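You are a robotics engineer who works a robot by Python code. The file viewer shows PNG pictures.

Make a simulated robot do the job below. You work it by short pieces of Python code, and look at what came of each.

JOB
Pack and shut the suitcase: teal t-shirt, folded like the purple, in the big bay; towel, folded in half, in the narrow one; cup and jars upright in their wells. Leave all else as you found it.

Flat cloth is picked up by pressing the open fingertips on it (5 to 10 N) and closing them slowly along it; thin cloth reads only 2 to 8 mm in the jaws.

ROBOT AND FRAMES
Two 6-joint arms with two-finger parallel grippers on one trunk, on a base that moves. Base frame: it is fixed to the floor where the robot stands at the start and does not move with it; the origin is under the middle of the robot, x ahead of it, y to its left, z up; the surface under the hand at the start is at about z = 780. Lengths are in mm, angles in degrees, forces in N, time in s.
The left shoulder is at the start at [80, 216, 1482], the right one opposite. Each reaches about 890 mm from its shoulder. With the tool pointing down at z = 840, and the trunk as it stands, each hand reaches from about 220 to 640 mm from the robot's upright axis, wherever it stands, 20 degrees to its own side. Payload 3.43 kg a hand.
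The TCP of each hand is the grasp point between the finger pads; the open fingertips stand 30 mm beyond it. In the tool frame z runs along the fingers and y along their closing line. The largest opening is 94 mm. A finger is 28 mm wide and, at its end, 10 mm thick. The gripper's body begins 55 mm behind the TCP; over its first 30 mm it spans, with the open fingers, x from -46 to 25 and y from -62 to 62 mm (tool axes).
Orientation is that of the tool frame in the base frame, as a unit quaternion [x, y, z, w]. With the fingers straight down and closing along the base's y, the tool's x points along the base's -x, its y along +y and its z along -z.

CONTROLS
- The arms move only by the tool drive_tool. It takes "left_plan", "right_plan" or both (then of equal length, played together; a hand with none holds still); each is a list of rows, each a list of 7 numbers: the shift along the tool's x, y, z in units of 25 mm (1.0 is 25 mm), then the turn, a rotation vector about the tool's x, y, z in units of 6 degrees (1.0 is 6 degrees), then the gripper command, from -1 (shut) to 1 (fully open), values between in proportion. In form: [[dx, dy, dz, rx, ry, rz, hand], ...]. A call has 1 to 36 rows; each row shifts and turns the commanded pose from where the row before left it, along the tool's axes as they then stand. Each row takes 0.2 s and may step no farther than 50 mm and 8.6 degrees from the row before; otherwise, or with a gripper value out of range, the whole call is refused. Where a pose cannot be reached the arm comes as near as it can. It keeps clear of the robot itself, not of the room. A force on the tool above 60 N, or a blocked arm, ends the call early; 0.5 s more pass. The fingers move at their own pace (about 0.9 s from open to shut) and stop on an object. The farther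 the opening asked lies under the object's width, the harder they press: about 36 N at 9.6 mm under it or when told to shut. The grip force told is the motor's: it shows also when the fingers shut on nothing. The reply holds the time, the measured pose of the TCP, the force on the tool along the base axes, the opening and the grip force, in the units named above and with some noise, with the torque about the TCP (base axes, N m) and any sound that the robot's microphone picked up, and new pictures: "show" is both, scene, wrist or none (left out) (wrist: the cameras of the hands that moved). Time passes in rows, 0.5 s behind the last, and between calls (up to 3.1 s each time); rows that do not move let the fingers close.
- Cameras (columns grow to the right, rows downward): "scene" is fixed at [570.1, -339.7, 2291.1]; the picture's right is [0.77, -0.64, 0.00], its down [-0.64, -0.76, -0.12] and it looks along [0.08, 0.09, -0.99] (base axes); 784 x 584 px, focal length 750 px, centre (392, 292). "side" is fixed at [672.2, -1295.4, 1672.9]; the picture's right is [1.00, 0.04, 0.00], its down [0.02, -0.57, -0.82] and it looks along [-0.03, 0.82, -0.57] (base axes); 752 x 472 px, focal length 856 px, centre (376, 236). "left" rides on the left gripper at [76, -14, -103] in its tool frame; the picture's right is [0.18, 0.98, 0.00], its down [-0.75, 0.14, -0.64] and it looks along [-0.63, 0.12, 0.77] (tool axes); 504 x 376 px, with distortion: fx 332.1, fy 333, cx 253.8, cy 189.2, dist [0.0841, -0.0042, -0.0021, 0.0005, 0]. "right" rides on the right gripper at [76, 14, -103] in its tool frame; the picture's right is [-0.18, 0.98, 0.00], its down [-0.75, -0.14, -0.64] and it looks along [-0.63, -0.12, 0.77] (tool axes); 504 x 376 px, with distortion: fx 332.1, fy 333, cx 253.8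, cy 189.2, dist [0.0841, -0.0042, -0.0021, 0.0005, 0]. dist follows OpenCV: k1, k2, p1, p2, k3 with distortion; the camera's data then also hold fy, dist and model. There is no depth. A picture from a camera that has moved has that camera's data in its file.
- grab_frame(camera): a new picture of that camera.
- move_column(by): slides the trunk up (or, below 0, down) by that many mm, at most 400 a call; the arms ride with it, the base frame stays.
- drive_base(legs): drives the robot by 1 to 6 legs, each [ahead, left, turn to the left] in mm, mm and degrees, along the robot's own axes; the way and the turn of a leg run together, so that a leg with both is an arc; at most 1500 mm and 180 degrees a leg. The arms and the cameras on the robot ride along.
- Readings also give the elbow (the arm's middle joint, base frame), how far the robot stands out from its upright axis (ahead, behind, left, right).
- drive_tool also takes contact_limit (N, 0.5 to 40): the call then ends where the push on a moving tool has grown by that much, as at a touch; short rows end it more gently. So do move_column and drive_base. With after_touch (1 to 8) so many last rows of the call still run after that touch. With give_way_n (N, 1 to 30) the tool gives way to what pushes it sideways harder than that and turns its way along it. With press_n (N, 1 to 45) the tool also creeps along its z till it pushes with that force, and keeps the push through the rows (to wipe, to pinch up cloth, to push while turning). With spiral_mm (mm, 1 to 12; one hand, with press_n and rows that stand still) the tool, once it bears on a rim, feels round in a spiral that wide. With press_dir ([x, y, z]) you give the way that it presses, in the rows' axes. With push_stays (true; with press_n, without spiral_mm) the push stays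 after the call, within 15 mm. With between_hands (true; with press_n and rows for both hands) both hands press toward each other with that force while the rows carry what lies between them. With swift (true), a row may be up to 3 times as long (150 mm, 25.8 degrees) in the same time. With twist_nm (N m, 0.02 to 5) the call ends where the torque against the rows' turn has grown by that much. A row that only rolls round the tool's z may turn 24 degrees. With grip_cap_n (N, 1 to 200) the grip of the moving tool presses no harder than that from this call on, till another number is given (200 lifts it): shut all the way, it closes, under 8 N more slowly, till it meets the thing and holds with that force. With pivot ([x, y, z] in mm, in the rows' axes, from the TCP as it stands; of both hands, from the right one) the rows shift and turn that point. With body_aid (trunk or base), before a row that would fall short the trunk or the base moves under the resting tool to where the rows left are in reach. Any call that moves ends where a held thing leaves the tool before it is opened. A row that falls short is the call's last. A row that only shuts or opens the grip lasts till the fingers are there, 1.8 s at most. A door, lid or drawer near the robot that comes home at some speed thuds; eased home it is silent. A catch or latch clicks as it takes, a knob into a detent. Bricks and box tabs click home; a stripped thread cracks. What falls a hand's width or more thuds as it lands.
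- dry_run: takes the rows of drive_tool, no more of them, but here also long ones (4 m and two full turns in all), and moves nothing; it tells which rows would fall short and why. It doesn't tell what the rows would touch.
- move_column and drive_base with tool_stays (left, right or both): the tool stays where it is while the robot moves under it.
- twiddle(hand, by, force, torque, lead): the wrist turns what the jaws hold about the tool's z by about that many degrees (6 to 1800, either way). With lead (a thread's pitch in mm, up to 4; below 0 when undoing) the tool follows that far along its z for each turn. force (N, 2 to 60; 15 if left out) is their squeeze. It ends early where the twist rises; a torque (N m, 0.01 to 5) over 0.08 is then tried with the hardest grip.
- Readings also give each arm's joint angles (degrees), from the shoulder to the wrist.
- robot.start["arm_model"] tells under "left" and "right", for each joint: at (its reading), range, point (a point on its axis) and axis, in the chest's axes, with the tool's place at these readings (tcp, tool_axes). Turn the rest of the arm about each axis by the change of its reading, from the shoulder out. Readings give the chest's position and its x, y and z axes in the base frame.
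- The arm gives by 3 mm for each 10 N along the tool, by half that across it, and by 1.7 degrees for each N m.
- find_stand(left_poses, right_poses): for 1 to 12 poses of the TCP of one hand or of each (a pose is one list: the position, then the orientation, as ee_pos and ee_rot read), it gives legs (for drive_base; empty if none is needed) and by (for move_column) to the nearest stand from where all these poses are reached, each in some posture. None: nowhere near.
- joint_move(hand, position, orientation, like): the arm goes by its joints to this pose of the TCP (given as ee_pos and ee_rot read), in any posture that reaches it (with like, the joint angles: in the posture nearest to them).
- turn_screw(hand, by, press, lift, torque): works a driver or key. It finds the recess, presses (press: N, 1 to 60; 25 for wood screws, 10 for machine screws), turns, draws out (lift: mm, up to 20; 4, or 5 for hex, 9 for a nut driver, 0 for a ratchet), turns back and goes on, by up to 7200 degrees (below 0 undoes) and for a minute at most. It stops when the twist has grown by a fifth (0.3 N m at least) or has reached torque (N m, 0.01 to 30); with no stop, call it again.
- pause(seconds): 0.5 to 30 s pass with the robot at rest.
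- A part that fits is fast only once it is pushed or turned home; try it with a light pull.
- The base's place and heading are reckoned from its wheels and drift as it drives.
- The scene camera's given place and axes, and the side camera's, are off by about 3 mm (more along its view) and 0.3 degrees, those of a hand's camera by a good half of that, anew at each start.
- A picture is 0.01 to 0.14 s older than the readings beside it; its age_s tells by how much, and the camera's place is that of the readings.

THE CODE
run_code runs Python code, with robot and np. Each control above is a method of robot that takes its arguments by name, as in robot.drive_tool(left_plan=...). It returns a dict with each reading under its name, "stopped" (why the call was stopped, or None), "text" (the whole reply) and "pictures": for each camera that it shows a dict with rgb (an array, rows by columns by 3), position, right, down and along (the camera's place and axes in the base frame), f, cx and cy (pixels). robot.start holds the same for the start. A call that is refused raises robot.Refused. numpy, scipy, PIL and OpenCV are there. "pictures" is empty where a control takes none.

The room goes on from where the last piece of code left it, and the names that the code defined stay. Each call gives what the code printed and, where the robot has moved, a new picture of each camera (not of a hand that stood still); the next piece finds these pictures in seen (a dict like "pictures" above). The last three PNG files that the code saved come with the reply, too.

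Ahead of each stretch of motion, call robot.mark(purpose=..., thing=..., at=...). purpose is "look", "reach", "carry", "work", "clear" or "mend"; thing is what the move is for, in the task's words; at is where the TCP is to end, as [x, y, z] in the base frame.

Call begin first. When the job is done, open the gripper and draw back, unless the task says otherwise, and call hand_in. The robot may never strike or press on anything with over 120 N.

Request:
begin()

```text
The code runs in /workdir/runs/start0.
clock: 0.0
left_ee_pos: [529.6, 160.1, 1001.3]
left_ee_rot: [0.0, 1.0, 0.0, 0.0]
left_wrist_force: [0.0, 0.0, 0.0]
left_ft_torque: [0.0, 0.0, 0.0]
left_opening: 93.9
left_gripper_force: 0.0
left_joint angles: [-7.0, 16.6, 0.0, 91.2, 0.0, -107.8, 7.0]
left_elbow: [218.0, 199.0, 1145.0]
right_ee_pos: [417.2, -603.4, 1014.7]
right_ee_rot: [0.0, 1.0, 0.0, 0.0]
right_wrist_force: [0.0, 0.0, 0.0]
right_ft_torque: [0.0, 0.0, 0.0]
right_opening: 93.9
right_gripper_force: 0.1
right_joint angles: [49.0, 26.9, 0.0, 77.8, 0.0, -104.7, -49.0]
right_elbow: [209.0, -364.0, 1175.0]
trunk travel left (down, up): [-813.0, 27.0]
robot x, y, heading: [4.2, 2.0, 0.1]
stands out: [580.0, 330.0, 300.0, 660.0]
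chest position: [0.4, -0.1, 1481.4]
chest axes: [[1.0, 0.0, -0.0002], [0.0, 1.0, 0.0001], [0.0002, -0.0001, 1.0]]
at 0 s; pictures: scene, right, left, side
```

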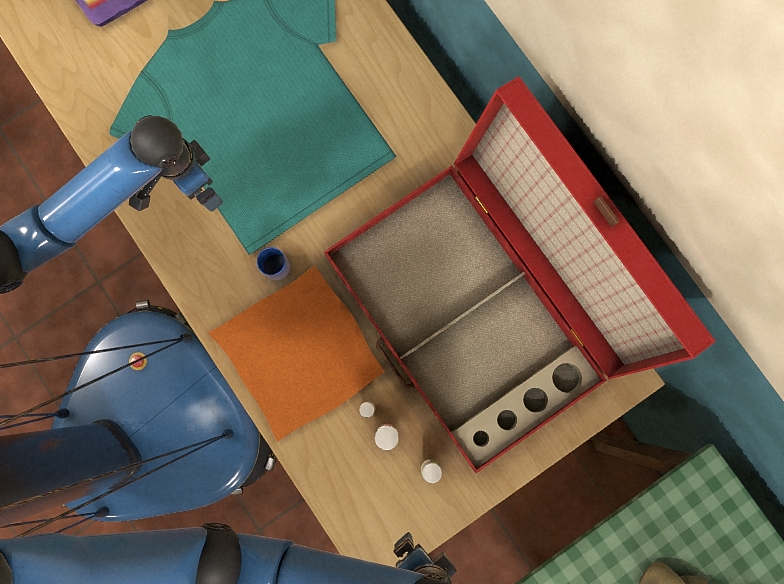

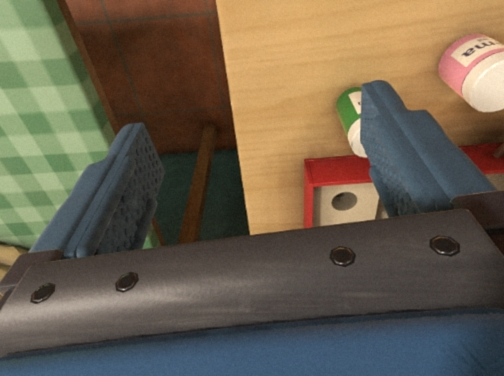

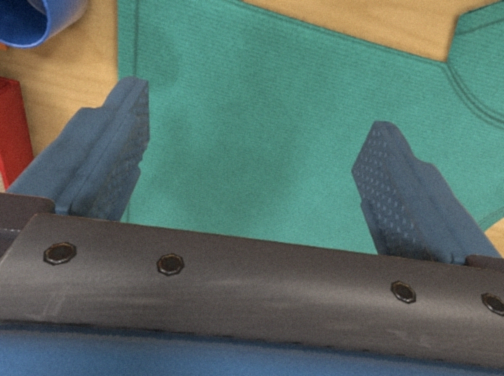

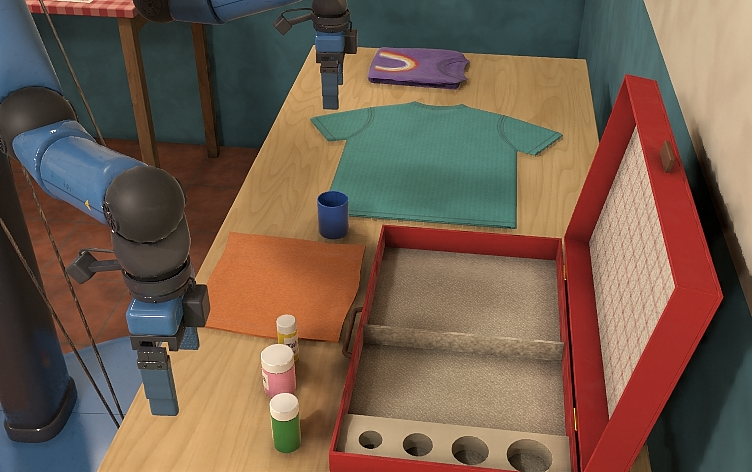

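```python
import numpy as np, cv2, json
from PIL import Image
print(robot.start.keys())
print({k:(v if k not in('pictures','text') else None) for k,v in robot.start.items()})
P=robot.start['pictures']
for k,v in P.items(): print(k,{a:b for a,b in v.items() if a!='rgb'})
def crop(pic,x0,y0,x1,y1,s,name,grid=None):
    im=pic['rgb'] if isinstance(pic,dict) else pic
    c=cv2.resize(np.ascontiguousarray(im[y0:y1,x0:x1]),None,fx=s,fy=s,interpolation=cv2.INTER_CUBIC)
    if grid:
        for x in range((x0//grid+1)*grid,x1,grid):
            X=int((x-x0+.5)*s); cv2.line(c,(X,0),(X,8),(255,255,0),1); cv2.putText(c,str(x),(X-12,20),0,0.4,(255,255,0),1)
        for y in range((y0//grid+1)*grid,y1,grid):
            Y=int((y-y0+.5)*s); cv2.line(c,(0,Y),(8,Y),(255,255,0),1); cv2.putText(c,str(y),(10,Y+4),0,0.4,(255,255,0),1)
    Image.fromarray(c).save(name)
crop(P['side'],330,30,510,110,7,'a.png',20)
crop(P['scene'],50,0,420,290,3,'b.png',20)
crop(P['scene'],190,150,730,520,2.4,'c.png',20)
```

```text
dict_keys(['stopped', 'text', 'clock', 'left_ee_pos', 'left_ee_rot', 'left_wrist_force', 'left_ft_torque', 'left_opening', 'left_gripper_force', 'left_joint angles', 'left_elbow', 'right_ee_pos', 'right_ee_rot', 'right_wrist_force', 'right_ft_torque', 'right_opening', 'right_gripper_force', 'right_joint angles', 'right_elbow', 'trunk travel left (down, up)', 'robot x, y, heading', 'stands out', 'chest position', 'chest axes', 'pictures', 'arm_model'])
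{'stopped': None, 'text': None, 'clock': 0.0, 'left_ee_pos': [529.6, 160.1, 1001.3], 'left_ee_rot': [0.0, 1.0, 0.0, 0.0], 'left_wrist_force': [0.0, 0.0, 0.0], 'left_ft_torque': [0.0, 0.0, 0.0], 'left_opening': 93.9, 'left_gripper_force': 0.0, 'left_joint angles': [-7.0, 16.6, 0.0, 91.2, 0.0, -107.8, 7.0], 'left_elbow': [218.0, 199.0, 1145.0], 'right_ee_pos': [417.2, -603.4, 1014.7], 'right_ee_rot': [0.0, 1.0, 0.0, 0.0], 'right_wrist_force': [0.0, 0.0, 0.0], 'right_ft_torque': [0.0, 0.0, 0.0], 'right_opening': 93.9, 'right_gripper_force': 0.1, 'right_joint angles': [49.0, 26.9, 0.0, 77.8, 0.0, -104.7, -49.0], 'right_elbow': [209.0, -364.0, 1175.0], 'trunk travel left (down, up)': [-813.0, 27.0], 'robot x, y, heading': [4.2, 2.0, 0.1], 'stands out': [580.0, 330.0, 300.0, 660.0], 'chest position': [0.4, -0.1, 1481.4], 'chest axes': [[1.0, 0.0, -0.0002], [0.0, 1.0, 0.0001], [0.0002, -0.0001, 1.0]], 'pictures': None, 'arm_model': {'left': {'at': [-7.03, 16.63, 0.0, 91.16, 0.0, -107.8, 7.03], 'range': [[-107.0, 107.0], [-66.0, 124.0], [0.0, 0.0], [2.0, 147.0], [-164.0, 164.0], [-115.0, 115.0], [-172.0, 172.0]], 'point': [[79.6, 215.8, 102.1], [79.7, 215.8, 0.2], [110.6, 212.0, -104.0], [217.9, 198.7, -336.5], [325.1, 185.5, -340.6], [529.2, 160.4, -274.6], [529.2, 160.3, -344.6]], 'axis': [[-0.0002, 0.0001, 1.0], [-0.1223, -0.9925, 0.0001], [0.0, 0.0, 0.0], [-0.1223, -0.9925, 0.0001], [-0.945, 0.1164, -0.3058], [-0.1223, -0.9925, 0.0001], [-0.0001, 0.0001, 1.0]], 'slides': [False, False, False, False, False, False, False], 'tcp': [529.2, 160.3, -479.6], 'tool_axes': [[-1.0, 0.0, -0.0001], [0.0, 1.0, -0.0001], [0.0001, -0.0001, -1.0]]}, 'right': {'at': [48.99, 26.94, 0.0, 77.77, -0.02, -104.74, -48.97], 'range': [[-107.0, 107.0], [-66.0, 124.0], [0.0, 0.0], [2.0, 147.0], [-164.0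, 164.0], [-115.0, 115.0], [-172.0, 172.0]], 'point': [[79.6, -215.5, 102.1], [79.7, -215.5, 0.2], [112.0, -252.7, -96.7], [209.1, -364.3, -306.0], [279.8, -445.6, -316.0], [416.8, -603.2, -261.1], [416.8, -603.2, -331.1]], 'axis': [[0.0002, -0.0001, -1.0], [-0.7546, -0.6562, -0.0001], [0.0, 0.0, 0.0], [-0.7546, -0.6562, -0.0001], [0.6346, -0.7298, 0.2542], [-0.7546, -0.6561, 0.0002], [-0.0003, 0.0, -1.0]], 'slides': [False, False, False, False, False, False, False], 'tcp': [416.8, -603.2, -466.1], 'tool_axes': [[-1.0, 0.0004, 0.0003], [0.0004, 1.0, 0.0], [-0.0003, 0.0, -1.0]]}}}
scene {'position': array([ 570.1, -339.7, 2291.1]), 'right': array([ 0.7664, -0.6424,  0.    ]), 'down': array([-0.6377, -0.7607, -0.1212]), 'along': array([ 0.0779,  0.0929, -0.9926]), 'f': 750.4, 'cx': 392.0, 'cy': 292.0, 'age_s': 0.065}
right {'position': array([ 341.3, -589.5, 1117.6]), 'right': array([1.854e-01, 9.826e-01, 3.000e-04]), 'down': array([ 0.7539, -0.1424,  0.6414]), 'along': array([ 0.6303, -0.1187, -0.7672]), 'f': 332.1, 'cx': 253.8, 'cy': 189.2, 'fy': 333.0, 'dist': array([ 0.0841, -0.0042, -0.0021,  0.0005,  0.    ]), 'model': 'radial', 'age_s': 0.02}
left {'position': array([ 453.5,  145.6, 1103.3]), 'right': array([-1.831e-01,  9.831e-01,  4.000e-04]), 'down': array([0.754 , 0.1401, 0.6418]), 'along': array([ 0.6309,  0.1179, -0.7668]), 'f': 332.1, 'cx': 253.8, 'cy': 189.2, 'fy': 333.0, 'dist': array([ 0.0841, -0.0042, -0.0021,  0.0005,  0.    ]), 'model': 'radial', 'age_s': 0.015}
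side {'position': array([  672.2, -1295.4,  1672.9]), 'right': array([0.9991, 0.0417, 0.    ]), 'down': array([ 0.0237, -0.5678, -0.8229]), 'along': array([-0.0343,  0.8221, -0.5682]), 'f': 856.5, 'cx': 376.0, 'cy': 236.0, 'age_s': 0.072}
at 0 s; pictures: a.png, b.png, c.png
```

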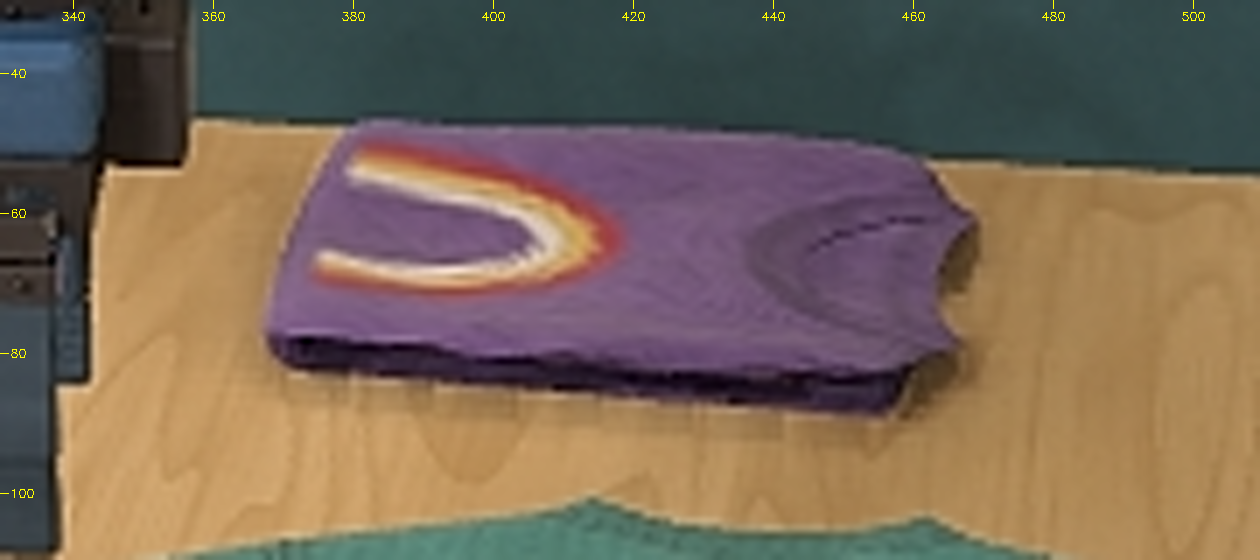

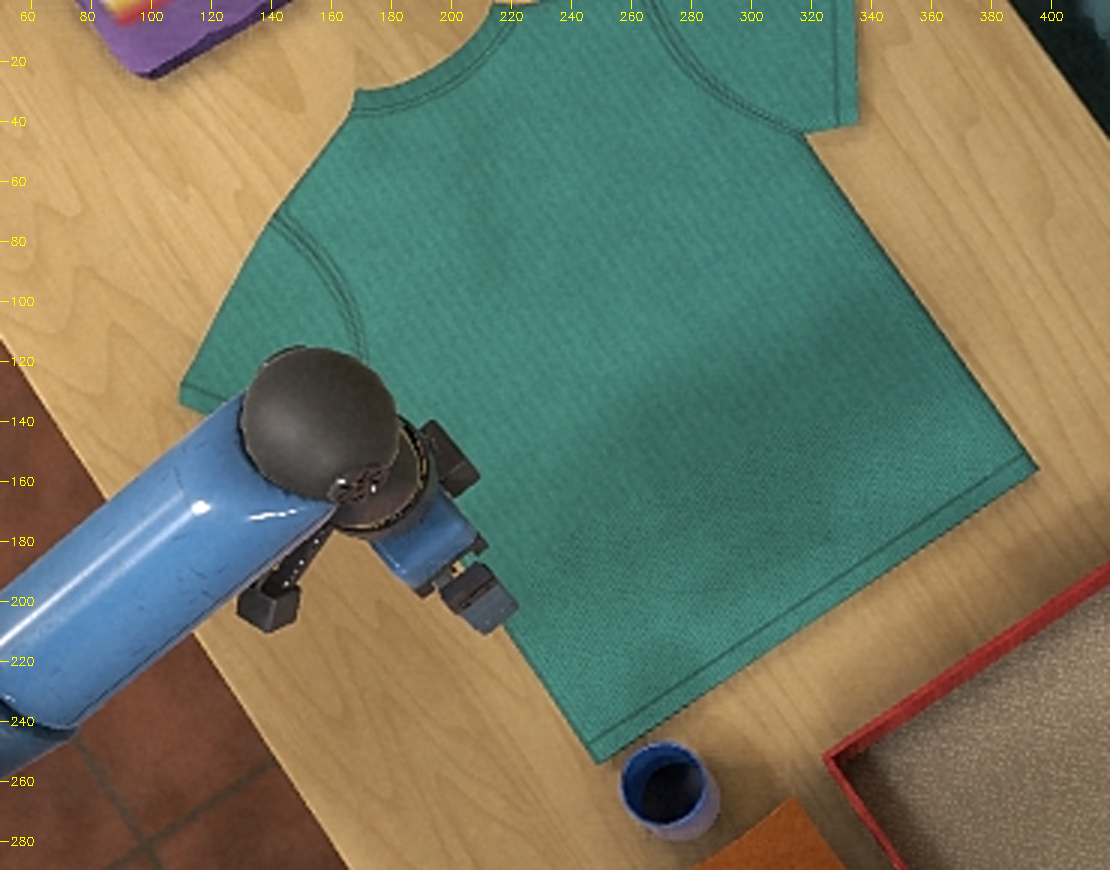

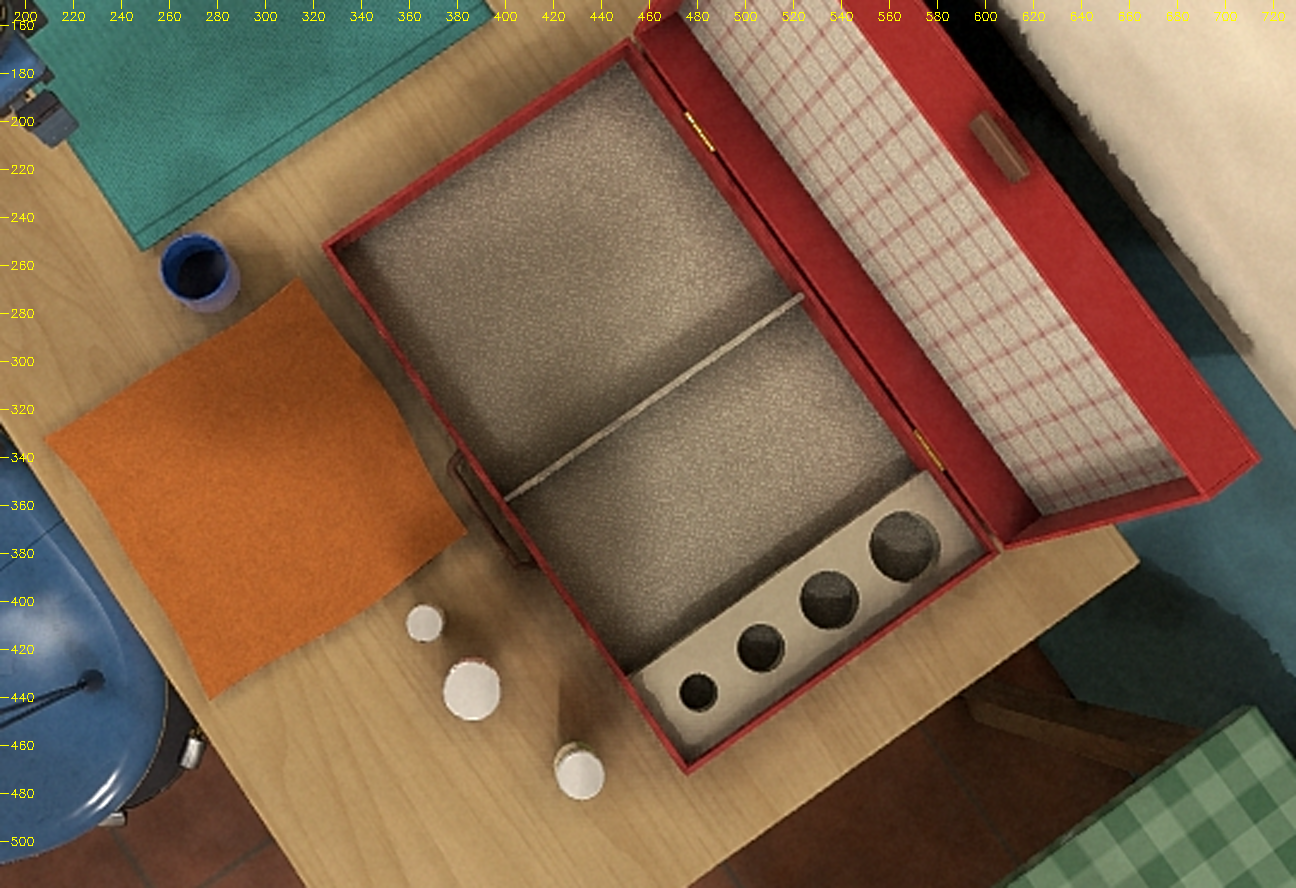

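```python
from scipy.spatial.transform import Rotation as Rot
def ray(p,u,v):
    if 'dist' in p and p['dist'] is not None:
        K=np.array([[p['f'],0,p['cx']],[0,p.get('fy',p['f']),p['cy']],[0,0,1]])
        x,y=cv2.undistortPoints(np.array([[[u,v]]],float),K,np.array(p['dist'],float))[0,0]
    else: x,y=(u-p['cx'])/p['f'],(v-p['cy'])/p['f']
    d=x*np.array(p['right'])+y*np.array(p['down'])+np.array(p['along']); return d/np.linalg.norm(d)
def bp(p,u,v,z):
    d=ray(p,u,v); o=np.array(p['position']); return o+d*(z-o[2])/d[2]
def proj(p,X):
    X=np.asarray(X,float)-p['position']; zc=X@p['along']; x=X@p['right']/zc; y=X@p['down']/zc
    if 'dist' in p and p['dist'] is not None:
        k1,k2,p1,p2,k3=p['dist']; r2=x*x+y*y; f=1+k1*r2+k2*r2*r2+k3*r2**3
        x,y=x*f+2*p1*x*y+p2*(r2+2*x*x), y*f+p1*(r2+2*y*y)+2*p2*x*y
    return np.stack([p['f']*x+p['cx'],p.get('fy',p['f'])*y+p['cy']],-1)
def tri(*obs):
    A=np.zeros((3,3));b=np.zeros(3);L=[]
    for p,u,v in obs:
        d=ray(p,u,v);M=np.eye(3)-np.outer(d,d);A+=M;b+=M@p['position'];L.append((M,p['position']))
    X=np.linalg.solve(A,b); return X.round(1),[round(float(np.linalg.norm(M@(X-o))),1) for M,o in L]
def ortho(p,z,x0,x1,y0,y1,s,name=None,grid=50):
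    # up = +x, left = +y
    W=int((y1-y0)*s);H=int((x1-x0)*s)
    yy=y1-(np.arange(W)+.5)/s; xx=x1-(np.arange(H)+.5)/s
    Y,X=np.meshgrid(yy,xx); uv=proj(p,np.stack([X,Y,np.full_like(X,z)],-1)).astype(np.float32)
    im=cv2.remap(np.ascontiguousarray(p['rgb']),uv[...,0],uv[...,1],cv2.INTER_CUBIC)
    if grid:
        o=im.copy()
        for x in range(int(np.ceil(x0/grid))*grid,int(x1),grid):
            r=int((x1-x)*s); cv2.line(o,(0,r),(W,r),(255,255,255),1)
        for y in range(int(np.ceil(y0/grid))*grid,int(y1),grid):
            c=int((y1-y)*s); cv2.line(o,(c,0),(c,H),(255,255,255),1)
        im=cv2.addWeighted(im,.75,o,.25,0)
        for x in range(int(np.ceil(x0/grid))*grid,int(x1),grid): cv2.putText(im,str(x),(2,int((x1-x)*s)+4),0,0.4,(255,255,0),1)
        for y in range(int(np.ceil(y0/grid))*grid,int(y1),grid): cv2.putText(im,str(y),(int((y1-y)*s)-14,12),0,0.4,(255,255,0),1)
    if name: Image.fromarray(im).save(name)
    return im
def avg(cam,n=6):
    fs=[robot.grab_frame(camera=cam) for i in range(n)]
    ps=[f['pictures'][cam] for f in fs]; p=dict(ps[-1]); p['rgb']=np.mean([q['rgb'].astype(float) for q in ps],0).round().astype(np.uint8); return p
S0=avg('scene');D0=avg('side')
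ortho(S0,780,250,1150,-700,900,0.95,'a.png')
ortho(D0,780,250,1150,-700,1100,0.85,'b.png')
crop(D0,190,170,752,472,2.6,'c.png',20)
```

```text
at 0 s; pictures: a.png, b.png, c.png
```

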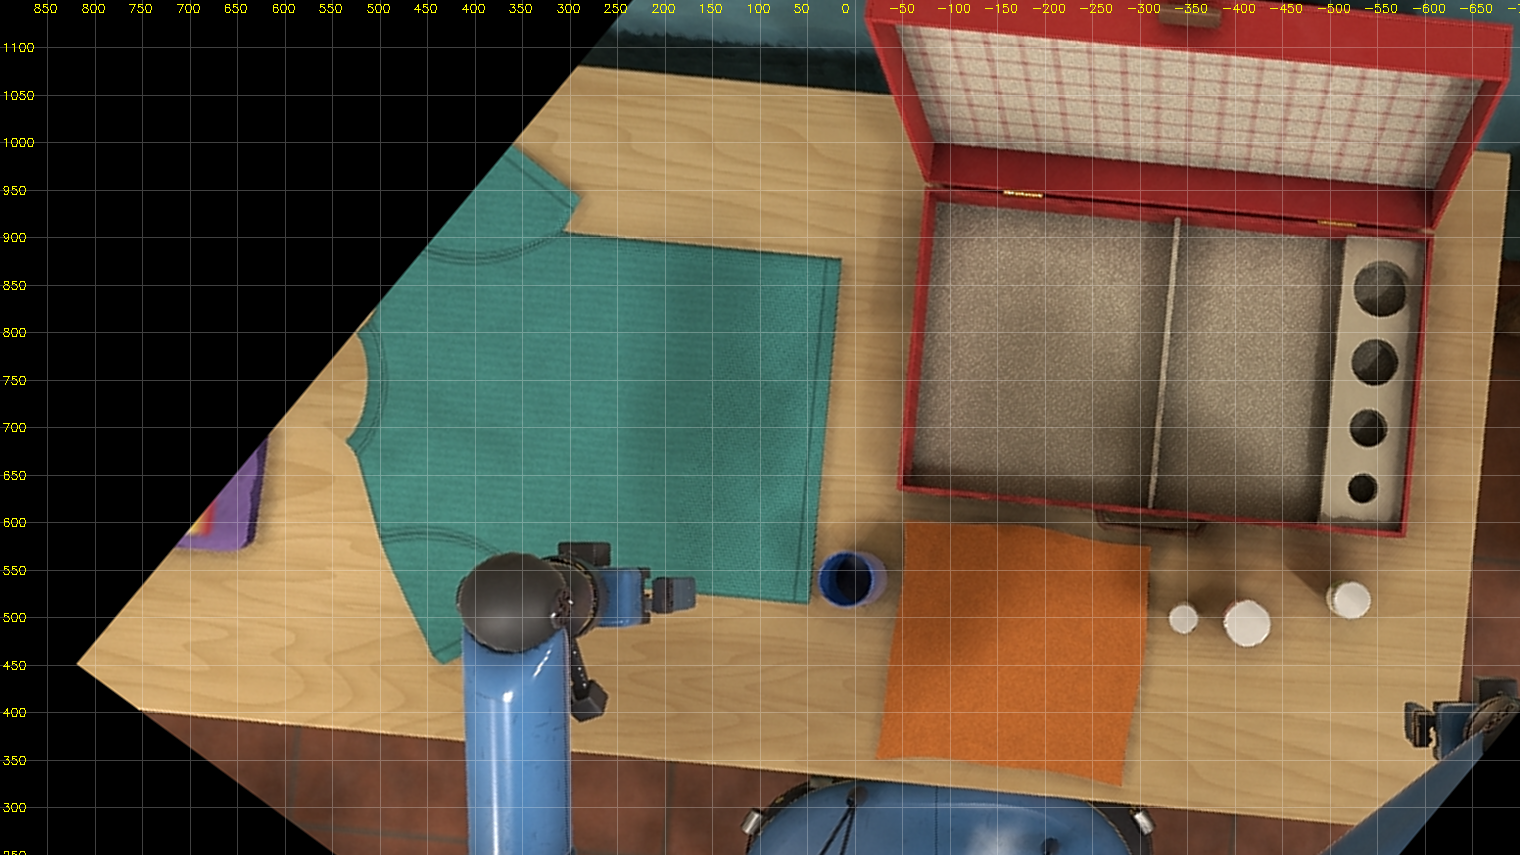

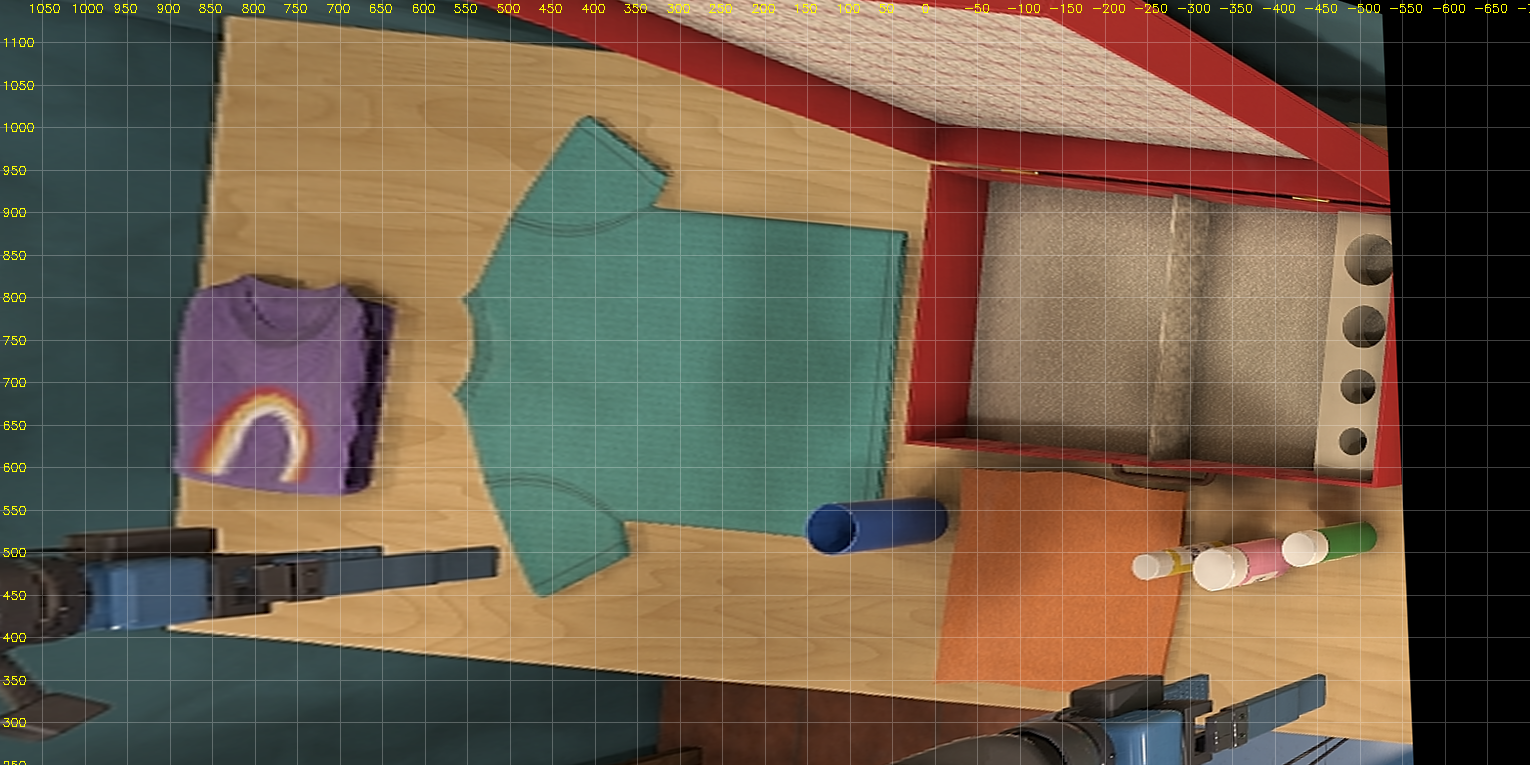

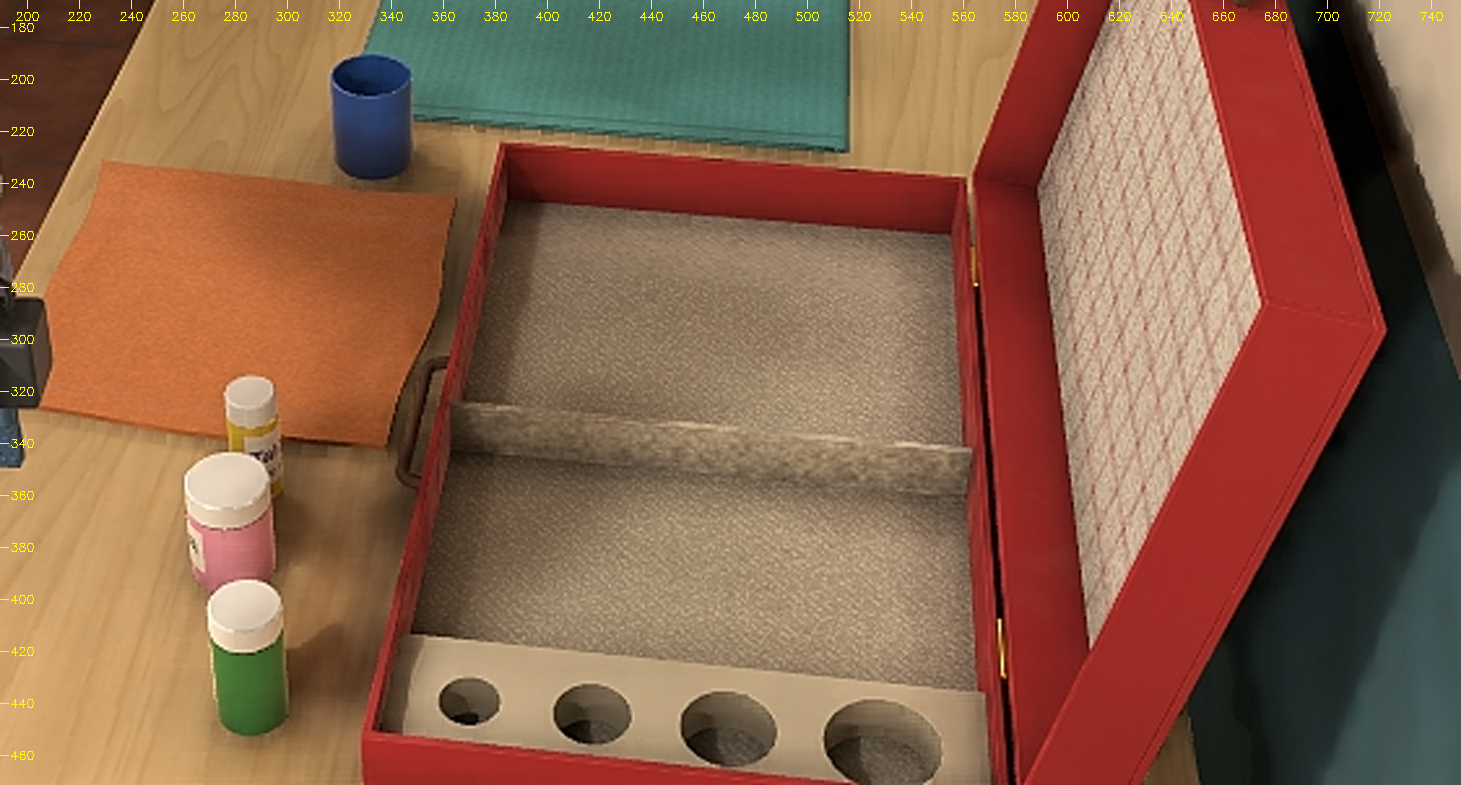

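```python
crop(S0,340,330,620,500,5,'a.png',10)
crop(D0,250,300,580,472,4.5,'b.png',10)
crop(D0,290,30,610,250,4.5,'c.png',10)
```

```text
at 0 s; pictures: a.png, b.png, c.png
```

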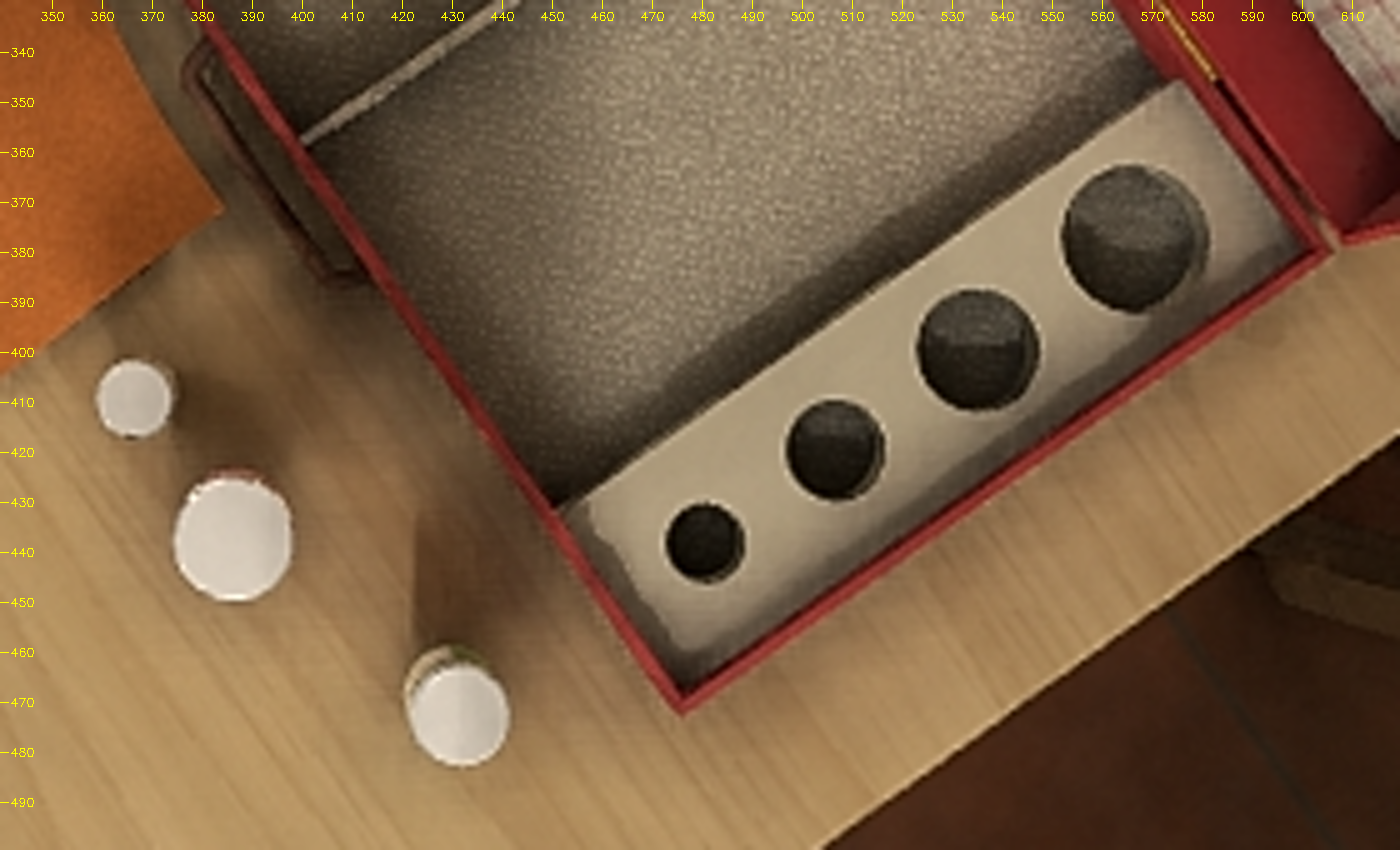

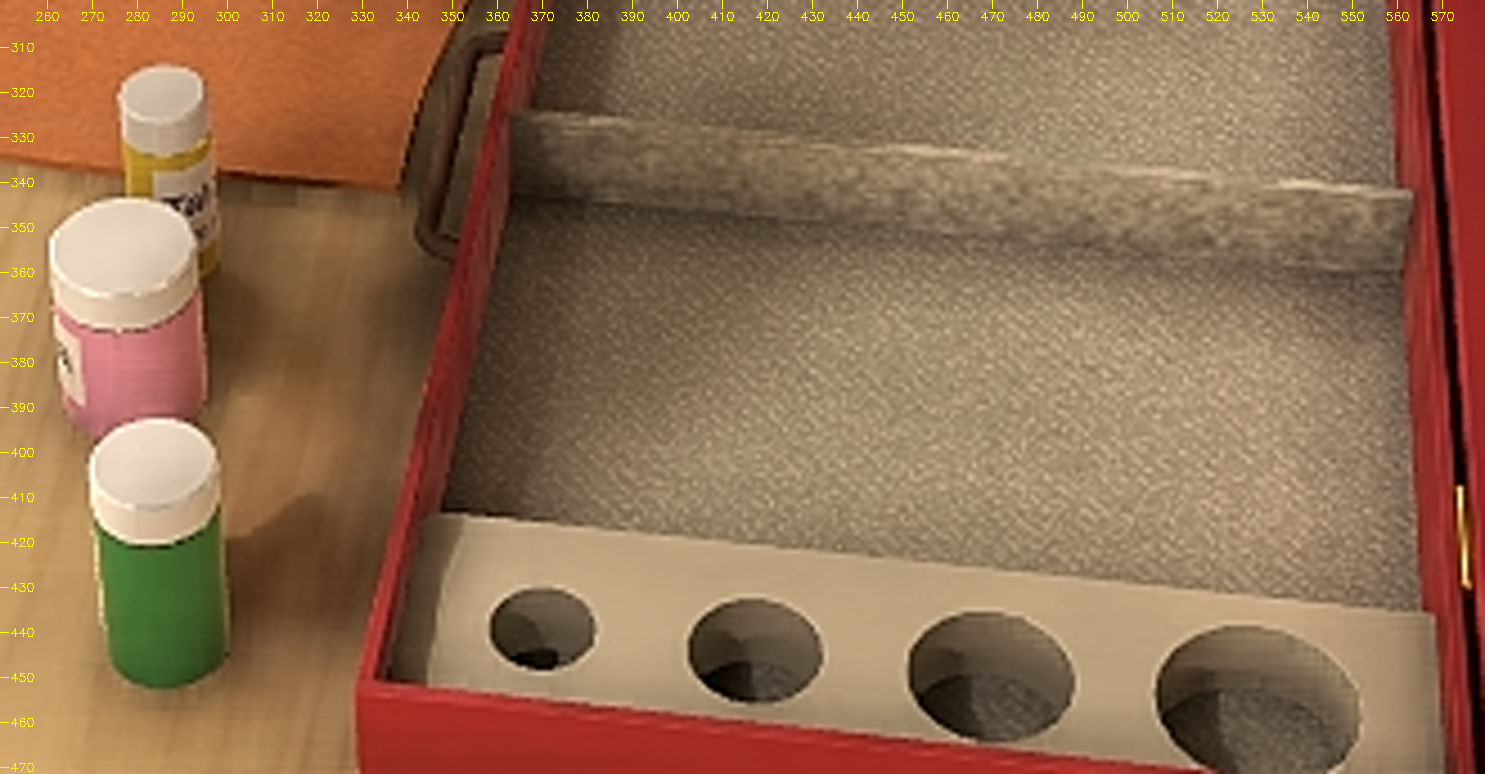

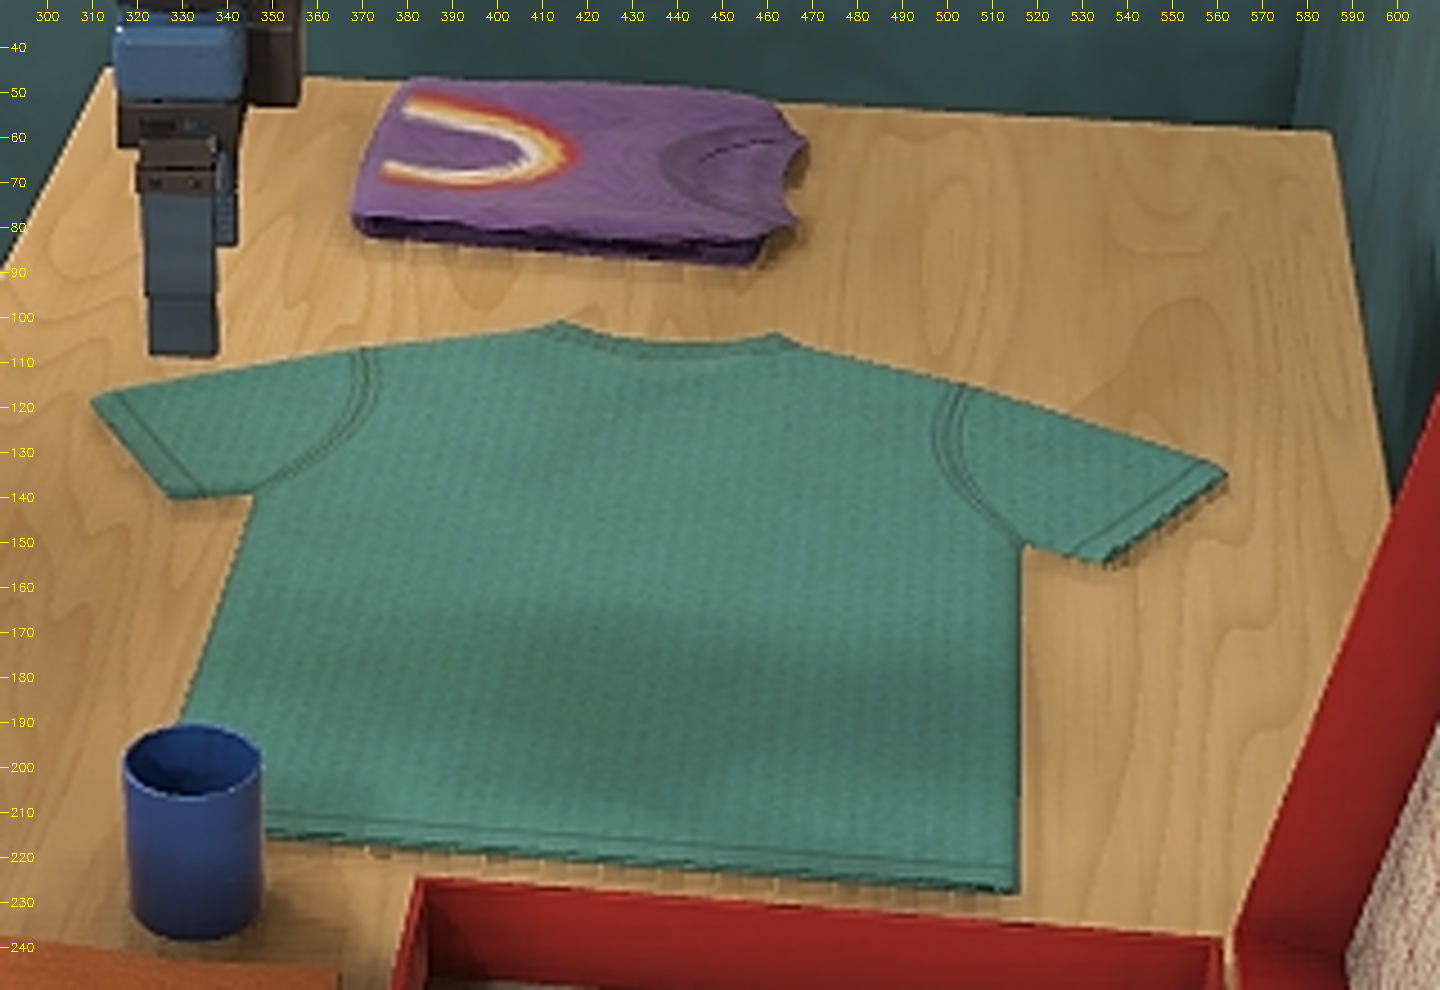

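```python
pts={
'shirt hem far':((395.3,155.3),(515.7,226.5)),
'armpit far':((317.5,44.5),(517,150.5)),
'sleeve far low':((335.3,41),(535,154)),
'collar near':((167.7,29.5),(414,101)),
'sleeve near tip':((109.5,130.5),(310,118)),
'towel far left':((312.5,265.5),(365,245.5)),
'towel near left':((209,332.5),(229,231.5)),
'towel far right':((384,371.3),(338,341.5)),
'case front left':((324,251.5),(382,224.5)),
'case front right':((475.7,472.3),(329,451)),
'case back left':((452,166),(561,238)),
'well1':((480.6,438),(370,439.3)),
'well2':((506.7,419.5),(417.3,444.2)),
'well3':((535.2,399.4),(469.8,450)),
'well4':((566.6,377.2),(529,456)),
'yellow top':((366.4,409.2),(285.6,320.3)),
'pink top':((386.2,437.8),(277,354.5)),
'green top':((432,472.8),(283.7,402.5)),
'cup top':((270.6,261),(332.3,198.5)),
'divider front':((400.5,358),(362.5,324.5)),
'divider back':((523.5,273),(563,342)),
'lid right front edge inner':((693,358),(676,286)),
'lid right front edge outer':((715,341),(722,296)),
'lid left front edge inner':((497,90),(626,74)),
'lid left front edge outer':((518,77),(657,81)),
}
for k,(a,b) in pts.items(): print(k,tri((S0,*a),(D0,*b)))
crop(S0,440,60,730,400,3.5,'a.png',10)
crop(D0,550,60,752,472,3,'b.png',10)
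crop(S0,190,220,400,450,5,'c.png',10)
```

```text
shirt hem far (array([873.6,  12.1, 797.7]), [0.3, 0.3])
armpit far (array([902.5, 299.2, 797.8]), [0.2, 0.2])
sleeve far low (array([936.5, 280.1, 800.6]), [1.1, 1.1])
collar near (array([683.9, 526. , 798.5]), [0.9, 0.9])
sleeve near tip (array([454.3, 429.9, 798.3]), [2.4, 2.4])
towel far left (array([600.1, -55.2, 794.6]), [0.8, 0.8])
towel near left (array([354.7, -28.7, 799.6]), [1.3, 1.3])
towel far right (array([ 573.2, -310.9,  794.4]), [0.4, 0.4])
case front left (array([632.1, -57.4, 842. ]), [1.0, 1.0])
case front right (array([ 583.8, -568.9,  841.9]), [0.8, 0.8])
case back left (array([936.7, -87.6, 843.1]), [0.2, 0.2])
well1 (array([ 633.3, -529.2,  821.5]), [0.9, 0.9])
well2 (array([ 694.9, -534.9,  821.5]), [0.9, 0.9])
well3 (array([ 762.5, -541.4,  821.1]), [1.0, 1.0])
well4 (array([ 837.4, -548.4,  821.4]), [1.1, 1.1])
yellow top (array([ 501.7, -345.5,  863.4]), [0.9, 0.9])
pink top (array([ 496.7, -410.2,  855.7]), [0.0, 0.0])
green top (array([ 520.9, -513.4,  867.8]), [0.6, 0.6])
cup top (array([541.2,  -9.7, 863. ]), [0.4, 0.4])
divider front (array([ 612.7, -312.6,  831.5]), [1.8, 1.8])
divider back (array([ 906.7, -340.3,  831.9]), [0.1, 0.1])
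lid right front edge inner (array([ 945.7, -604.6, 1143.4]), [1.0, 1.0])
lid right front edge outer (array([ 991.9, -608.9, 1135.6]), [1.0, 1.0])
lid left front edge inner (array([ 995.6,  -91.8, 1145.6]), [0.2, 0.2])
lid left front edge outer (array([1040.8,  -95.1, 1136.3]), [1.3, 1.3])
at 0 s; pictures: a.png, b.png, c.png
```

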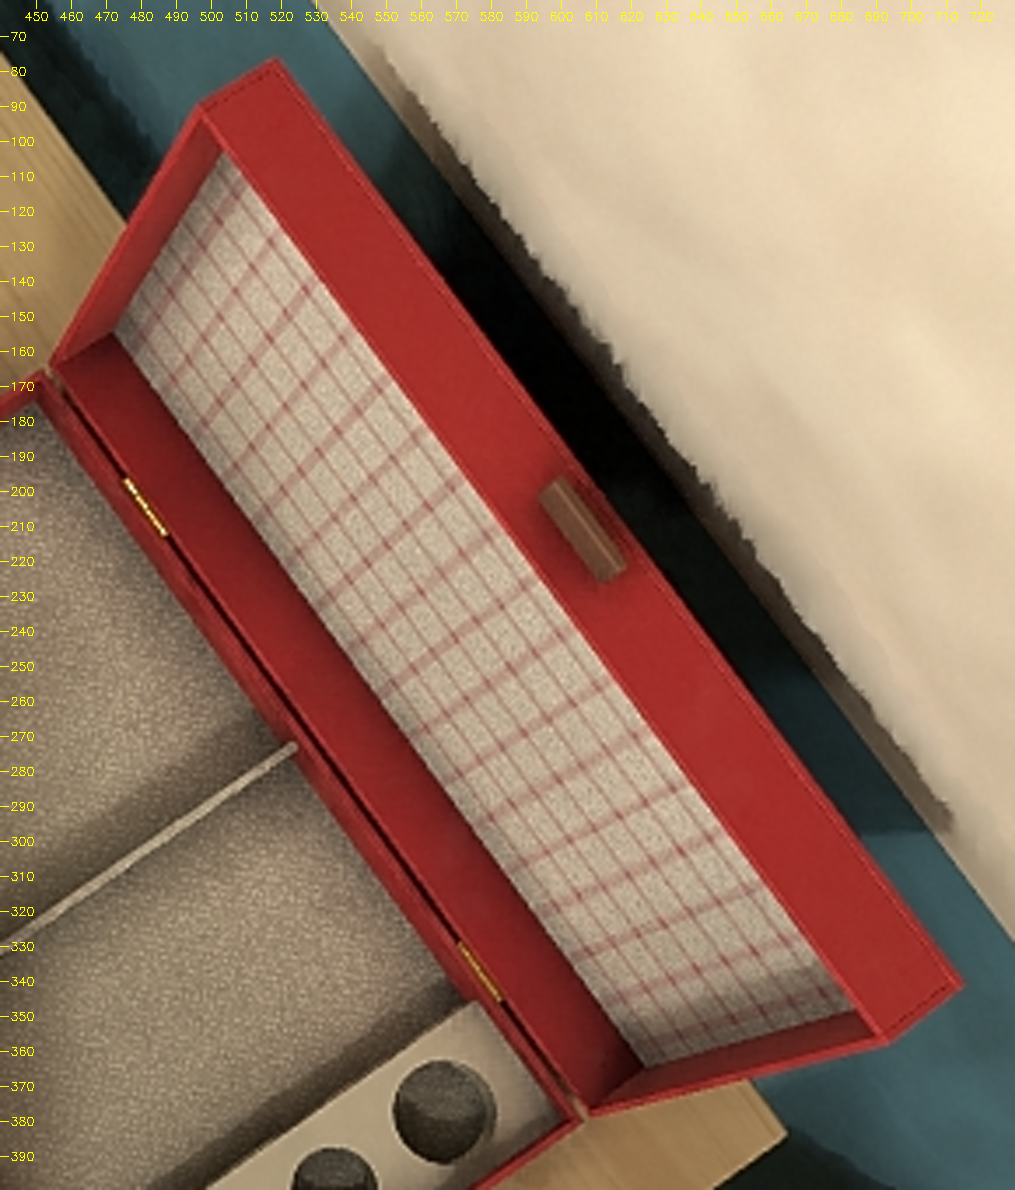

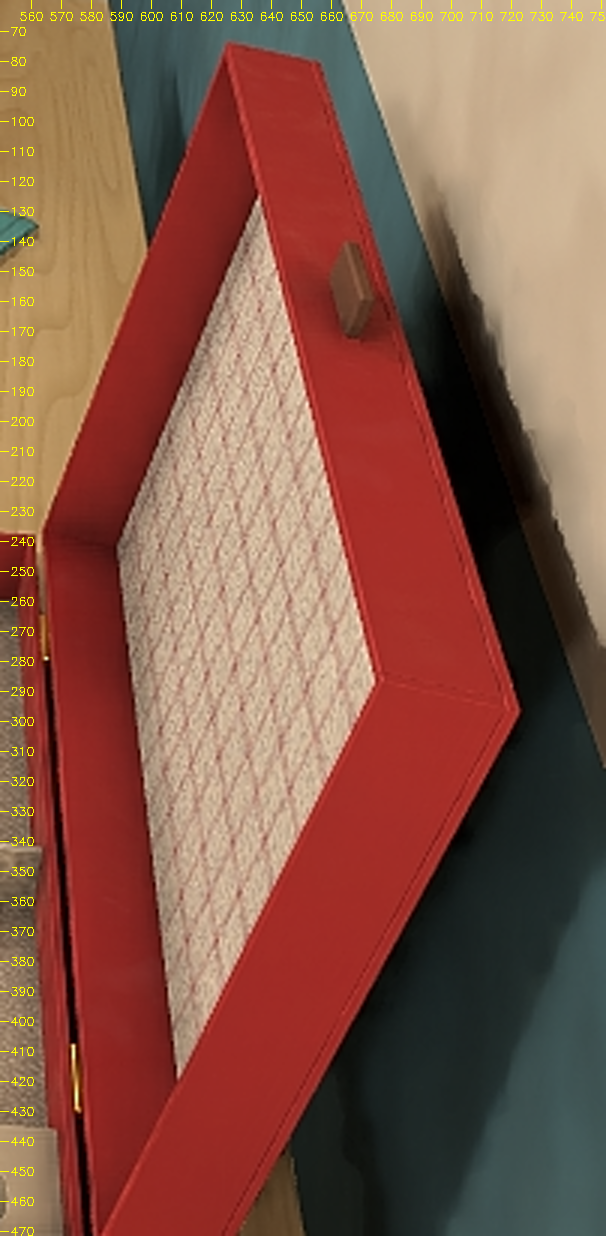

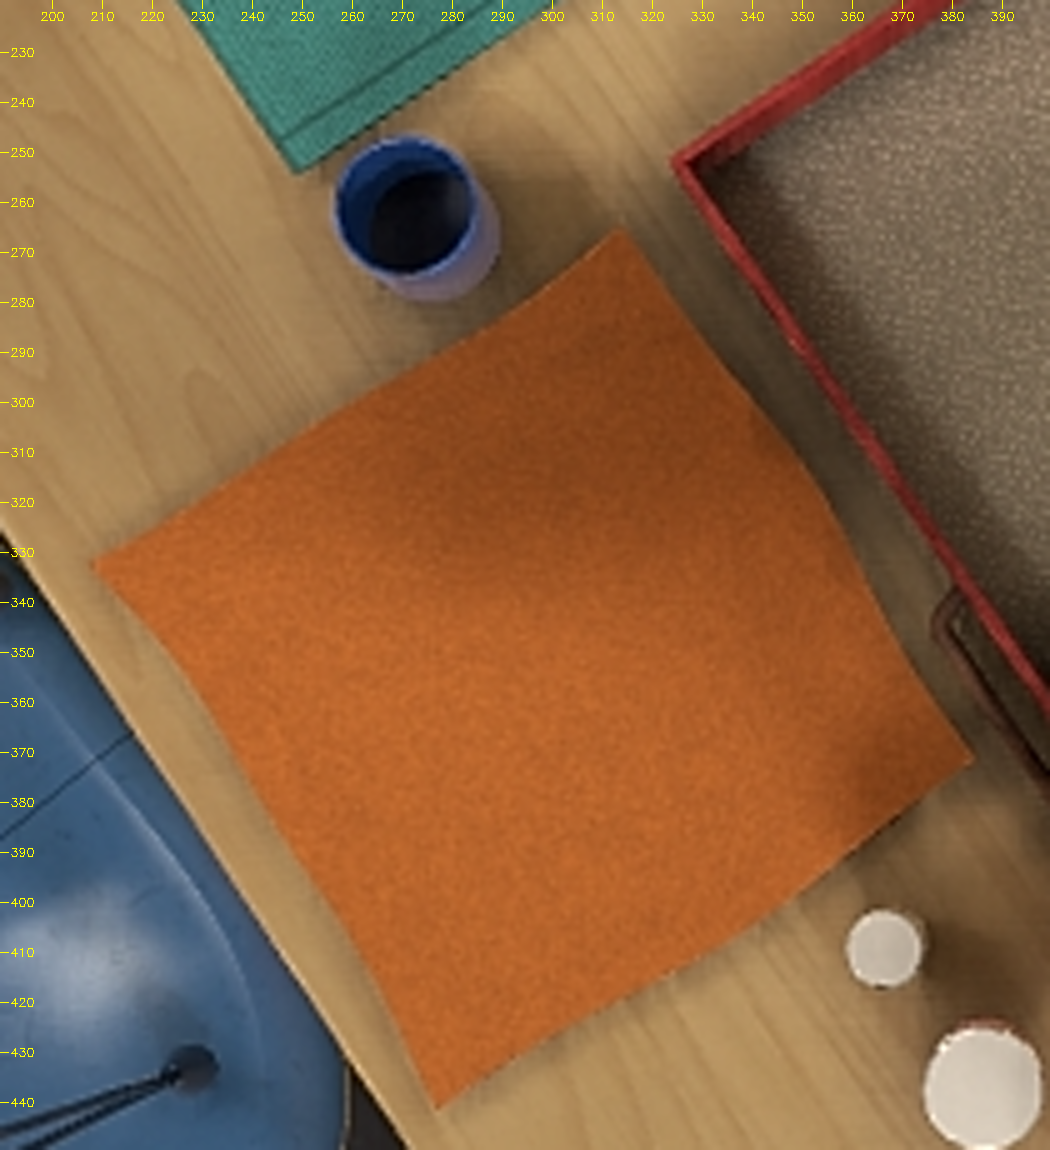

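```python
crop(S0,0,270,300,584,3.5,'a.png',20)
crop(D0,0,0,240,472,2.6,'b.png',20)
ortho(D0,815,520,880,560,900,3,'c.png',grid=20)
```

```text
at 0 s; pictures: a.png, b.png, c.png
```

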